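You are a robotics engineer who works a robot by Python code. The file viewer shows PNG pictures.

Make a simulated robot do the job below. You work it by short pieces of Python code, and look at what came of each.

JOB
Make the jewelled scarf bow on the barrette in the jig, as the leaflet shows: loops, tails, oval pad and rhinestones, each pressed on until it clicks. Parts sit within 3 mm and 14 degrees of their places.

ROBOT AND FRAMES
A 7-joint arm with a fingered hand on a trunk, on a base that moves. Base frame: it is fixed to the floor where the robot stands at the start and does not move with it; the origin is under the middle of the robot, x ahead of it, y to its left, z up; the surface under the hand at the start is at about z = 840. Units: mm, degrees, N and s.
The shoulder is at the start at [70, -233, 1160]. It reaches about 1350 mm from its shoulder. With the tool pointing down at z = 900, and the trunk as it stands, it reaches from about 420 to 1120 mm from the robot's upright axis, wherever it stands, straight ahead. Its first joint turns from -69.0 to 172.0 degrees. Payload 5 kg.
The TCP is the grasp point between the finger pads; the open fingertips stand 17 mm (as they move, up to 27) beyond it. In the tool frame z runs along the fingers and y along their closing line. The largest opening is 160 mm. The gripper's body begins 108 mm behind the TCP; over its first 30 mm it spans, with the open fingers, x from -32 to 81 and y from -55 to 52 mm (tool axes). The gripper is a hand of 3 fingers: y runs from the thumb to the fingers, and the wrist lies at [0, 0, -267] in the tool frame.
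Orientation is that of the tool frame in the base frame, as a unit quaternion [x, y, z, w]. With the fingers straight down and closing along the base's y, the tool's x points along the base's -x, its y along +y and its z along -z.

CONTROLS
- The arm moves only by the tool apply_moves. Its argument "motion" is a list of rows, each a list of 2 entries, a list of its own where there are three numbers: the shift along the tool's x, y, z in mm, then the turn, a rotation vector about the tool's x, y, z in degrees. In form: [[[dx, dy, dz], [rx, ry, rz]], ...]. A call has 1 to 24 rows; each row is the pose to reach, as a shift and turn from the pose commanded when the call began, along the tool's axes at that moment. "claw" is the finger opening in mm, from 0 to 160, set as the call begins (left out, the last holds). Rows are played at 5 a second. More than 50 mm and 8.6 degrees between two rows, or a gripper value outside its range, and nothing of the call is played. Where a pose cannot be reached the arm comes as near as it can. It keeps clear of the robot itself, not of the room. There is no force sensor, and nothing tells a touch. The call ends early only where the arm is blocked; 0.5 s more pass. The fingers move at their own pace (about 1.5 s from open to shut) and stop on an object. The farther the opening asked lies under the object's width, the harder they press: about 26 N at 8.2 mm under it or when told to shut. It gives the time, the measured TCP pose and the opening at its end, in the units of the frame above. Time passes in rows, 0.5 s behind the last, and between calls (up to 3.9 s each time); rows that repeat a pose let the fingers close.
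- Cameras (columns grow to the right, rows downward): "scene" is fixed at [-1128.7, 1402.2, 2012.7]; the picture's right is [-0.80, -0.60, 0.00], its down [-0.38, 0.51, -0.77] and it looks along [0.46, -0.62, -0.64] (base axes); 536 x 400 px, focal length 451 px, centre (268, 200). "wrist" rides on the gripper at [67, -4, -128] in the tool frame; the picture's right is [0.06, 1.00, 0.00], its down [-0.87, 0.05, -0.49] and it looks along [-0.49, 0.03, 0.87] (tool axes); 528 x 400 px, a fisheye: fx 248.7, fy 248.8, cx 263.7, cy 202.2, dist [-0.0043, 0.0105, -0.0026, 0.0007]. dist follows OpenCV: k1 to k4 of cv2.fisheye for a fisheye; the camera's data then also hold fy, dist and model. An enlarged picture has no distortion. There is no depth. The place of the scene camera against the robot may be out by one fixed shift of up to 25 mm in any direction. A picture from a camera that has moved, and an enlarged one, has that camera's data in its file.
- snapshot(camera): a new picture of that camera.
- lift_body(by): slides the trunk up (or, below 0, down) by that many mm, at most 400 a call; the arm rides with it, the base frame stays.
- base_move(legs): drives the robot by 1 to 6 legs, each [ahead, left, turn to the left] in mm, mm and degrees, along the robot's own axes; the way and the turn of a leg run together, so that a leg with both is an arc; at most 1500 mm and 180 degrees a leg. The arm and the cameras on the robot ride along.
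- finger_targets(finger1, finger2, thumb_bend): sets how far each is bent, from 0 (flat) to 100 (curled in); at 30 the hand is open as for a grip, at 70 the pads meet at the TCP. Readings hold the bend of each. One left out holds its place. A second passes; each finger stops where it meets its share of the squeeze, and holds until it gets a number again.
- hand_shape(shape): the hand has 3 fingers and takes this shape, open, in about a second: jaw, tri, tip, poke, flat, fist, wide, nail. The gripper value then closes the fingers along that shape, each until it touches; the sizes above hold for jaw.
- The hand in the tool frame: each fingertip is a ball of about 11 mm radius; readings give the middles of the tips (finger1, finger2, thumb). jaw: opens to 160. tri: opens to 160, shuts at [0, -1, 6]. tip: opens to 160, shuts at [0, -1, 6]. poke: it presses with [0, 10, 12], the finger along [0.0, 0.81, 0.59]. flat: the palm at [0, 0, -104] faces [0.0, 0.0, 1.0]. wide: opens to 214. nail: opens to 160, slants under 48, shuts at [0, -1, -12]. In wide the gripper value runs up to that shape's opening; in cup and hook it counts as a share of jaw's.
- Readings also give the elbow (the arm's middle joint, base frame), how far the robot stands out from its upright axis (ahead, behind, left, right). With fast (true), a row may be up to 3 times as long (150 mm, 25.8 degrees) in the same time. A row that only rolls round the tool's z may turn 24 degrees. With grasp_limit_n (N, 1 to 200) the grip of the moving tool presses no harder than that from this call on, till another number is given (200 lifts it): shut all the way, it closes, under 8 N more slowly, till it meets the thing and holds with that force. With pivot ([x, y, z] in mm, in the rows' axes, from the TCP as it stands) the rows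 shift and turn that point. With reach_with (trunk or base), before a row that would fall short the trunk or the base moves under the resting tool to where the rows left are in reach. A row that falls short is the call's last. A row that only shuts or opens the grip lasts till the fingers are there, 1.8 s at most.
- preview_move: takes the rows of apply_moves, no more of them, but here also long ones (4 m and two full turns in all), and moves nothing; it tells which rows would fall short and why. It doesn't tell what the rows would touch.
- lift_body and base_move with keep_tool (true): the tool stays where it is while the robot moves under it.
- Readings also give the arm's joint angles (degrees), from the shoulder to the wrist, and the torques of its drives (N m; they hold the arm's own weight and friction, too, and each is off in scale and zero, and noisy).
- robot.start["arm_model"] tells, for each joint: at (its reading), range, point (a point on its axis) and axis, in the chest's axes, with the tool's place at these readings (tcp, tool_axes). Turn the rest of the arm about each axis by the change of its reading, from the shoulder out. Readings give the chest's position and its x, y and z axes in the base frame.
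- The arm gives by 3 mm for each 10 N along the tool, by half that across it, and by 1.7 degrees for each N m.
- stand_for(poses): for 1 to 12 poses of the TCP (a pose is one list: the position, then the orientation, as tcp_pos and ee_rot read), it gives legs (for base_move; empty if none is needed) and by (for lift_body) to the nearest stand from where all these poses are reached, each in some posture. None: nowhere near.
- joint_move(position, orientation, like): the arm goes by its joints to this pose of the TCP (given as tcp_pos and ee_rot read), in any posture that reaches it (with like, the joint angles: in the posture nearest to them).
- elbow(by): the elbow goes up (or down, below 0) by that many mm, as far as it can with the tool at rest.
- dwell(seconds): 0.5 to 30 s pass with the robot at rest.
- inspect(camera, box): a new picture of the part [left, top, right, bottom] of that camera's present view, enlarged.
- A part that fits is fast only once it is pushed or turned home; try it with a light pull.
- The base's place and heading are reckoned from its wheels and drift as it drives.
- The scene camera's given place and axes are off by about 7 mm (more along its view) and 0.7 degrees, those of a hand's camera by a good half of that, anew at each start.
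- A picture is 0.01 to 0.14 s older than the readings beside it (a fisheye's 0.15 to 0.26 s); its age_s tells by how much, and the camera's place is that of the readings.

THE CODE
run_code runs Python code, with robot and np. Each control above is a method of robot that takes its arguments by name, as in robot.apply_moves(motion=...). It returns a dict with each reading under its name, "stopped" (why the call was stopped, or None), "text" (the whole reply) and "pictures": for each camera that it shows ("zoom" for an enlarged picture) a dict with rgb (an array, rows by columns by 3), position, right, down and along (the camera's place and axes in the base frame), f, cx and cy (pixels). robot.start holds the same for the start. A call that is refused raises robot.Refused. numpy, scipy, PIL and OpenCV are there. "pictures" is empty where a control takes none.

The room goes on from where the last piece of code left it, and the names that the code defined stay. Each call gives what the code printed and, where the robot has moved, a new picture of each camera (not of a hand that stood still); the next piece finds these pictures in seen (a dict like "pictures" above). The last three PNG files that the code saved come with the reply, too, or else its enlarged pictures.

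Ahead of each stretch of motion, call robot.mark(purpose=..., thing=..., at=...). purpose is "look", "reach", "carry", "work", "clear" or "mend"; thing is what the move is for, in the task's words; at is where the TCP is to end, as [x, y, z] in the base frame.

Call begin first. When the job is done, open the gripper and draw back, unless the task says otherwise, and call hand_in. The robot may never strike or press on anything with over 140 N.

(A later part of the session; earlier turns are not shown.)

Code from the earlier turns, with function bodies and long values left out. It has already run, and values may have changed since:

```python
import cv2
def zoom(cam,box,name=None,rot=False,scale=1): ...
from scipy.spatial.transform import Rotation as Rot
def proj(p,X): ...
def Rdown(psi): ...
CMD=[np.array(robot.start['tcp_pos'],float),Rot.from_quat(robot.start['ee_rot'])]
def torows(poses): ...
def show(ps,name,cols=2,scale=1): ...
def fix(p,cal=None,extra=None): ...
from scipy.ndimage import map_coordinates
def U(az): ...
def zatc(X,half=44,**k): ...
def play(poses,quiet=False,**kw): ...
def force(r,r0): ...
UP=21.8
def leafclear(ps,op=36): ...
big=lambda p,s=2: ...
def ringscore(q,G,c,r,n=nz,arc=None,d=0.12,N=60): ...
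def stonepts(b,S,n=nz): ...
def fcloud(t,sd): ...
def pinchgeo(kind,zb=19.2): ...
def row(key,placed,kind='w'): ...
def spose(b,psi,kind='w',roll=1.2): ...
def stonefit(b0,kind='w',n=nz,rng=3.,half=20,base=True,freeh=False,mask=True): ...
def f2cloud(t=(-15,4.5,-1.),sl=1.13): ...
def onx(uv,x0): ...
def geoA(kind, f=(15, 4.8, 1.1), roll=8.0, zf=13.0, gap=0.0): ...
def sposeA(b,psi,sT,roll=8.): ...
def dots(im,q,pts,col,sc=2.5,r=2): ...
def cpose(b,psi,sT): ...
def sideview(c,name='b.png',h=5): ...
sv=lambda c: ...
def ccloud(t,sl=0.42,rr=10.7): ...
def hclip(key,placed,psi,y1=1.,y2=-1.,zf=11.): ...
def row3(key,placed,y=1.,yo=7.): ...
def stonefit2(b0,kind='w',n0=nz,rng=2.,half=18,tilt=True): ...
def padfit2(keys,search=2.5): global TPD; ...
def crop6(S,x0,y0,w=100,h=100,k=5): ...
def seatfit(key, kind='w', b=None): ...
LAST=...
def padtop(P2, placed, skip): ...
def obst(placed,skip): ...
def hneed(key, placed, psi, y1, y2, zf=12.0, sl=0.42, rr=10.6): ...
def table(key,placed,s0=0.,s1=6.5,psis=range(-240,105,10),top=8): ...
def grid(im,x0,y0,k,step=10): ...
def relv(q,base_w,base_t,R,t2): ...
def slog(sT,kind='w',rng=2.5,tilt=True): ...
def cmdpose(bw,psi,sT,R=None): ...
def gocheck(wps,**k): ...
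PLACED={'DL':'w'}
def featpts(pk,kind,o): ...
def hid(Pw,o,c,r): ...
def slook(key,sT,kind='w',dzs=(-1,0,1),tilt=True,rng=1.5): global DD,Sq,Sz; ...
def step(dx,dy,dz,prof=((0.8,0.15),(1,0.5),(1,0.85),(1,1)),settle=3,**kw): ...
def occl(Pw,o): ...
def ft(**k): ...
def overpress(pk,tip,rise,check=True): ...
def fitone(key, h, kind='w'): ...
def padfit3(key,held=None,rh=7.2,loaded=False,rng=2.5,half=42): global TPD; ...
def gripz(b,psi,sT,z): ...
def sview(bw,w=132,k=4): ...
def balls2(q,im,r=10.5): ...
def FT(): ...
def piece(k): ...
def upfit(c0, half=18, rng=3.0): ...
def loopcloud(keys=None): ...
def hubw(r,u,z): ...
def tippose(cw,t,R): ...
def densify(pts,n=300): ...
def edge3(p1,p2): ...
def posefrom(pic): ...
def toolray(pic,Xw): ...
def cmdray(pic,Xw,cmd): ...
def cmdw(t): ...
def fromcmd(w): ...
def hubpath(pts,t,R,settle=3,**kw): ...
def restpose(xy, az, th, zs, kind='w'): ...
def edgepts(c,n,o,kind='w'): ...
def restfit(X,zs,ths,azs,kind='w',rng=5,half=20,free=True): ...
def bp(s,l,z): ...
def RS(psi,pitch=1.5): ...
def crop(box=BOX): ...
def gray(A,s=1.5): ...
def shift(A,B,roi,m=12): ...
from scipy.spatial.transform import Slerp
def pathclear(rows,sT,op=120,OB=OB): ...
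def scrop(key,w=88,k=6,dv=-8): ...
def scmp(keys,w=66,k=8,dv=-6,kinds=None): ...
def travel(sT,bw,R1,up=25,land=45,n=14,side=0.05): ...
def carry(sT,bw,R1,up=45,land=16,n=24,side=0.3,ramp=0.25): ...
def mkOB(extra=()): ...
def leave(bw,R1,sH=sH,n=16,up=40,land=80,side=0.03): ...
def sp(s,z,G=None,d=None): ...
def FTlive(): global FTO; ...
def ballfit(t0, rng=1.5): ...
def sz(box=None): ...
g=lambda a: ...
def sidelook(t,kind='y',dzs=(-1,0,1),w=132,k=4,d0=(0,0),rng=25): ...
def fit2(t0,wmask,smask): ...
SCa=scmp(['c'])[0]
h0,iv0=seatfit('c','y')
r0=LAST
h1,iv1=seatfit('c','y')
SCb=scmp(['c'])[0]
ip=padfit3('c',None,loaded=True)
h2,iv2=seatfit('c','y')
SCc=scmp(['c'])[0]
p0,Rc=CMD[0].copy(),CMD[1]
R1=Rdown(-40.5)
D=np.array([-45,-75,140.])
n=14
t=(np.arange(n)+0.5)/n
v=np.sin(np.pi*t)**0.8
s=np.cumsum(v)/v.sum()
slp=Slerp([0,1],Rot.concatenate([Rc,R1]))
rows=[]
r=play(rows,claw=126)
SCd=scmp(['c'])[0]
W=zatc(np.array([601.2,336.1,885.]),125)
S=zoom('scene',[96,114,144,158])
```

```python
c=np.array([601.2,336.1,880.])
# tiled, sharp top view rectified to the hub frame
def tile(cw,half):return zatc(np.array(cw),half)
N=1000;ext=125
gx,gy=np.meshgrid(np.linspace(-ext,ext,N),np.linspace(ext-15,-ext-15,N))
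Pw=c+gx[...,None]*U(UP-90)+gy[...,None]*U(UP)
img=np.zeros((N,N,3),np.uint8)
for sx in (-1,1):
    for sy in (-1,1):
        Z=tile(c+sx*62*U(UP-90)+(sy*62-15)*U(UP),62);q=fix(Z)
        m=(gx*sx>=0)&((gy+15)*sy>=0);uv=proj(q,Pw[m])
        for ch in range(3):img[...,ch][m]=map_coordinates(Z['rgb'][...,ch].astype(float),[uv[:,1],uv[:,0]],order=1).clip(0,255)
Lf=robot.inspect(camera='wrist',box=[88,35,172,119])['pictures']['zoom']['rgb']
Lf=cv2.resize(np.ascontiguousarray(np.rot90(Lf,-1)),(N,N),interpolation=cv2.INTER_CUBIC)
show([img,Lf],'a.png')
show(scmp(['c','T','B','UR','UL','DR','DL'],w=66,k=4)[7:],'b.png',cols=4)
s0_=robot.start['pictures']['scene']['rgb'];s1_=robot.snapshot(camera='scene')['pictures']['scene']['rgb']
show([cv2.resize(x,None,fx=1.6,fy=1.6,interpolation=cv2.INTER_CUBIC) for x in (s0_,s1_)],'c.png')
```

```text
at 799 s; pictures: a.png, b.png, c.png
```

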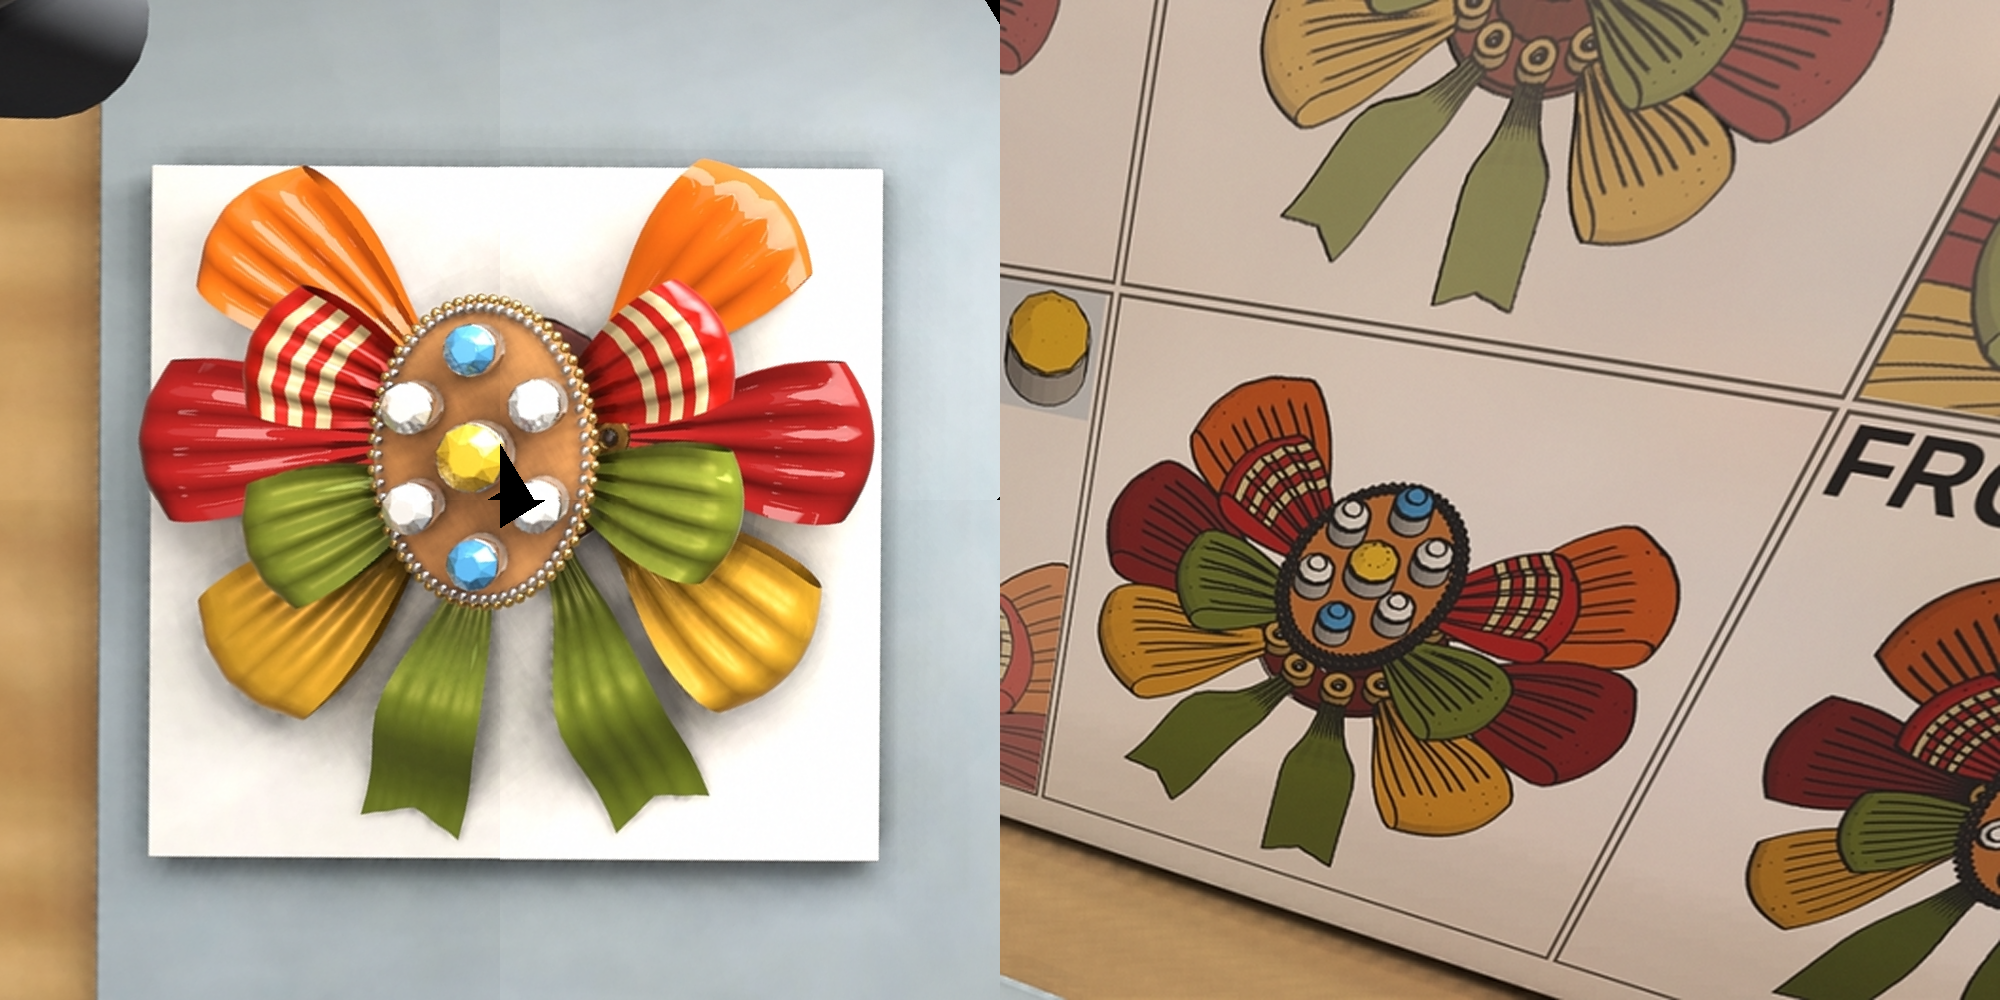

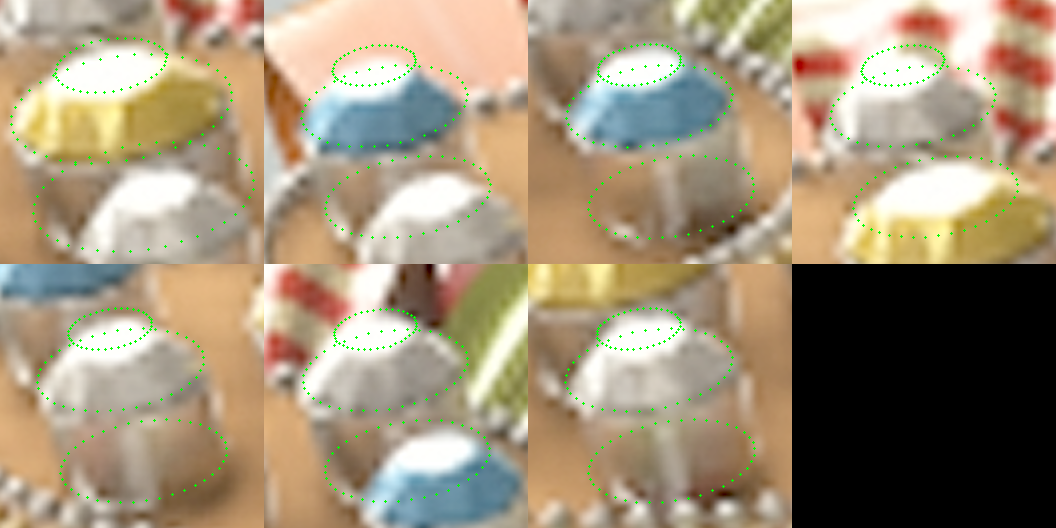

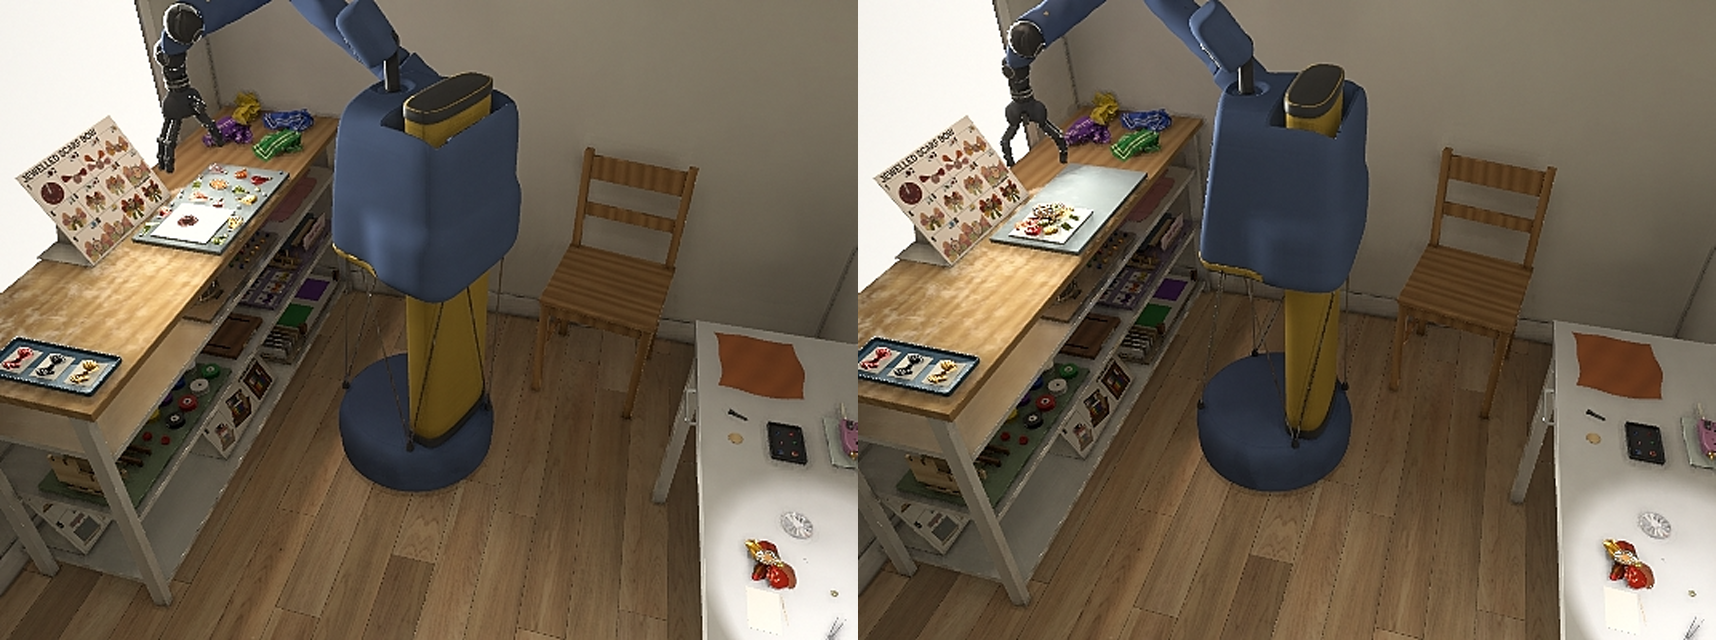

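```python
Lf=robot.inspect(camera='wrist',box=[130,0,205,75])['pictures']['zoom']['rgb']
Lf=cv2.resize(np.ascontiguousarray(np.rot90(Lf,-1)),(800,800),interpolation=cv2.INTER_CUBIC)
Z=zatc(np.array([601.2,336.1,890.]),55)
show([Lf,cv2.resize(Z['rgb'],(800,800),interpolation=cv2.INTER_CUBIC)],'a.png')
S=zoom('scene',[108,125,132,147])
im=cv2.resize(S['rgb'],None,fx=2.5,fy=2.5,interpolation=cv2.INTER_CUBIC);im=(255*(im/255.)**0.7).astype(np.uint8)
show([im],'b.png',cols=1)
print(LAST['text'])
```

```text
time: 798.6
tcp_pos: [615.0, 305.4, 1058.4]
ee_rot: [0.938, -0.346, 0.001, -0.001]
gripper_width: 125.2
shape: tip
bend: [39.0, 39.0, 39.0]
fingertips: [[15.3, 73.6, 6.5], [-14.0, 73.8, 6.5], [-0.3, -75.4, 5.1]]
joint angles: [131.1, 13.6, -113.1, 104.5, -67.8, 35.1, -28.4]
joint torques: [42.19, 2.82, 15.15, -10.73, -0.24, 0.24, 0.06]
elbow: [585.1, -128.6, 1514.7]
joints allow a turn about the tool's z of: [200.0, -160.0]
trunk travel left (down, up): [-549.0, 391.0]
robot x, y, heading: [-4.1, 0.6, 21.4]
stands out: [776.0, 280.0, 280.0, 416.0]
chest position: [5.2, -0.1, 1159.5]
chest axes: [[0.9304, 0.3665, -0.0044], [-0.3665, 0.9304, 0.0021], [0.0049, -0.0003, 1.0]]
at 799 s; pictures: a.png, b.png
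```

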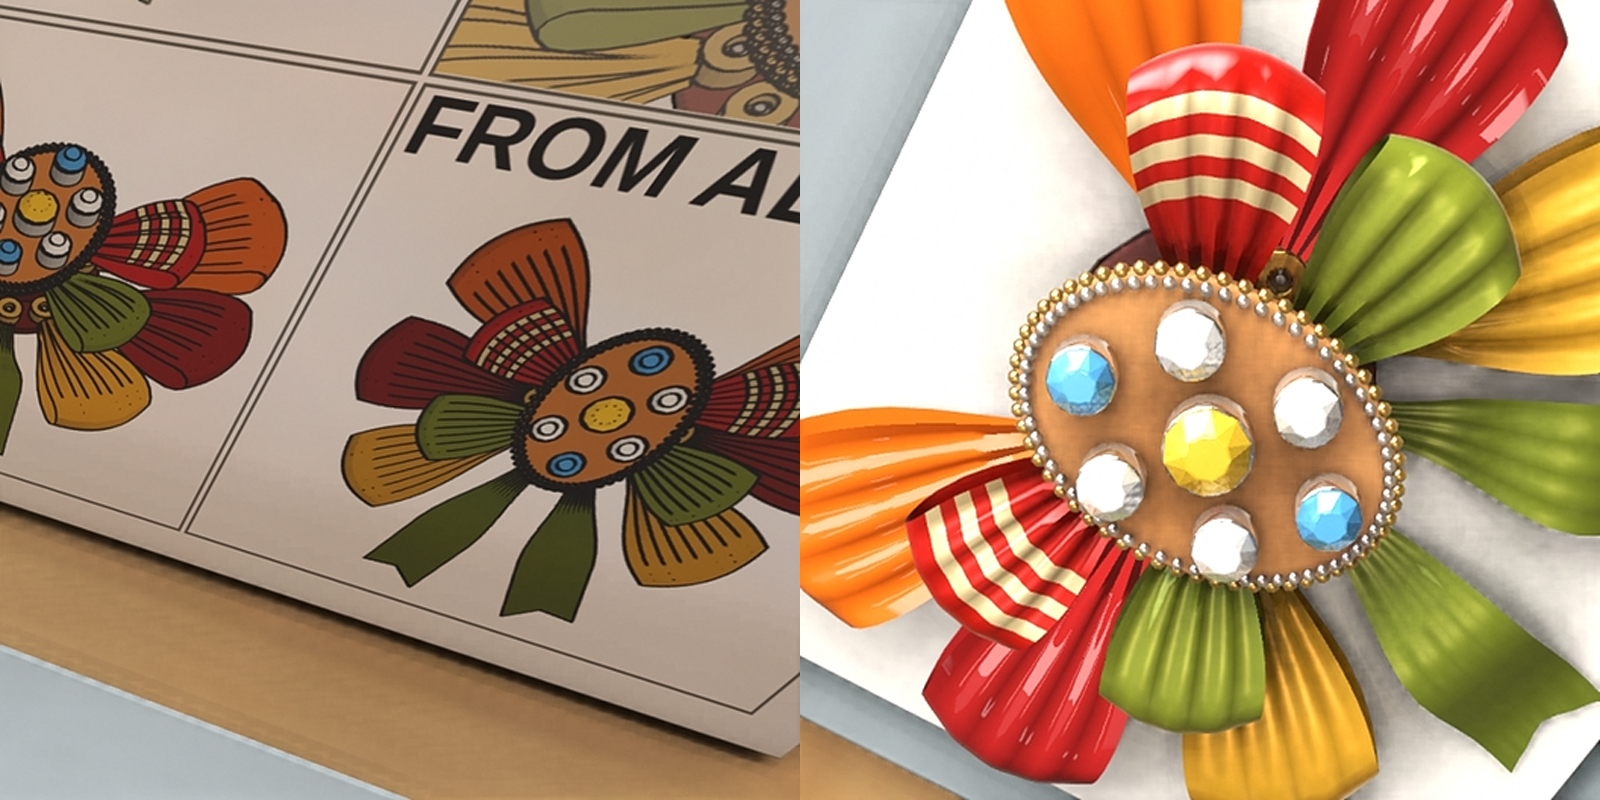

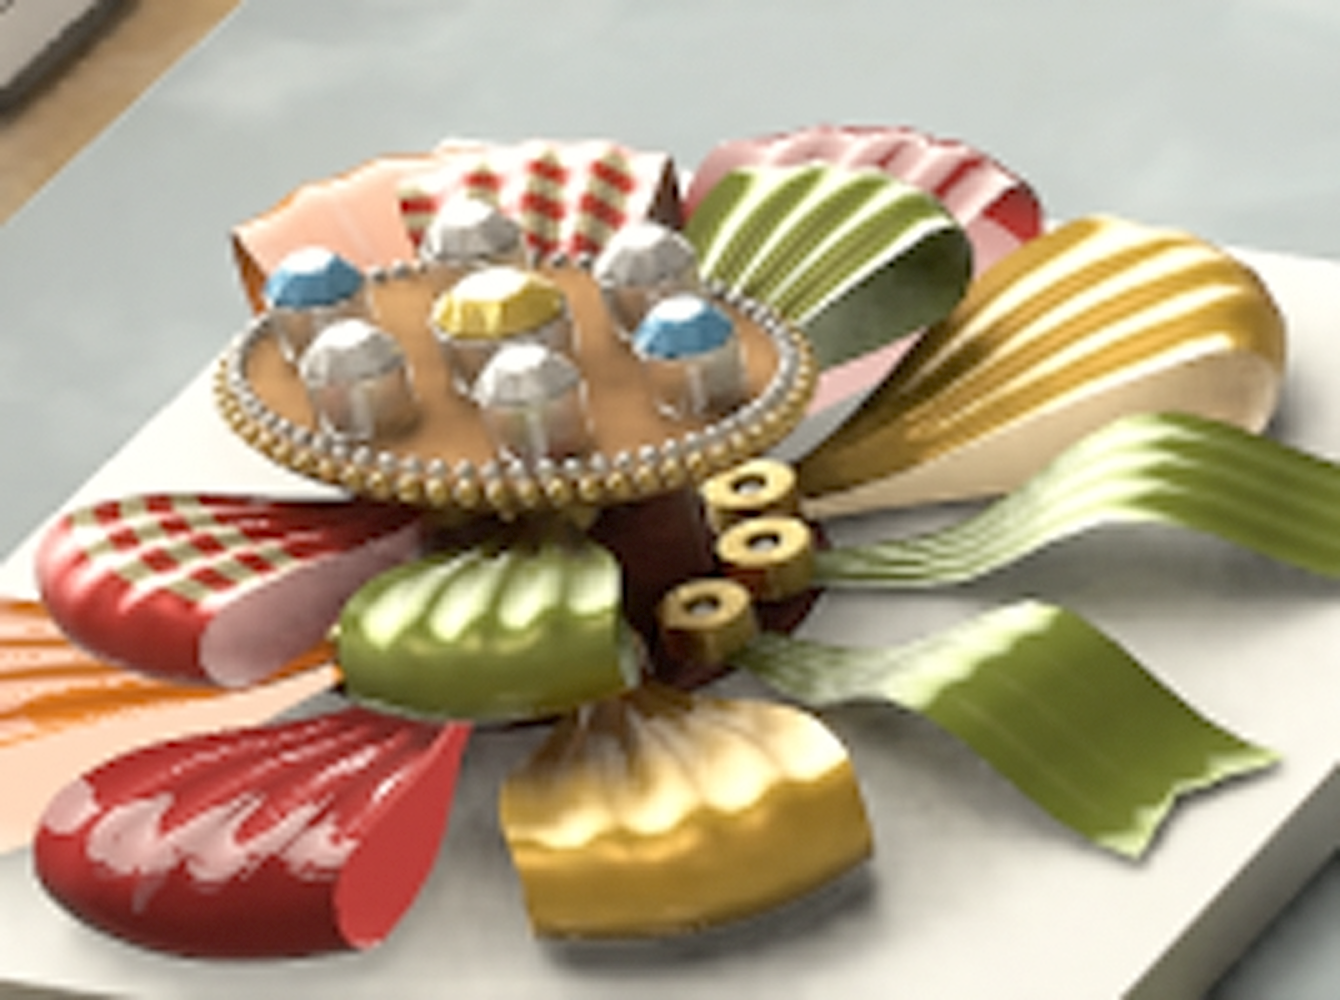

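Request:
hand_in()

```text
Handed in.
```

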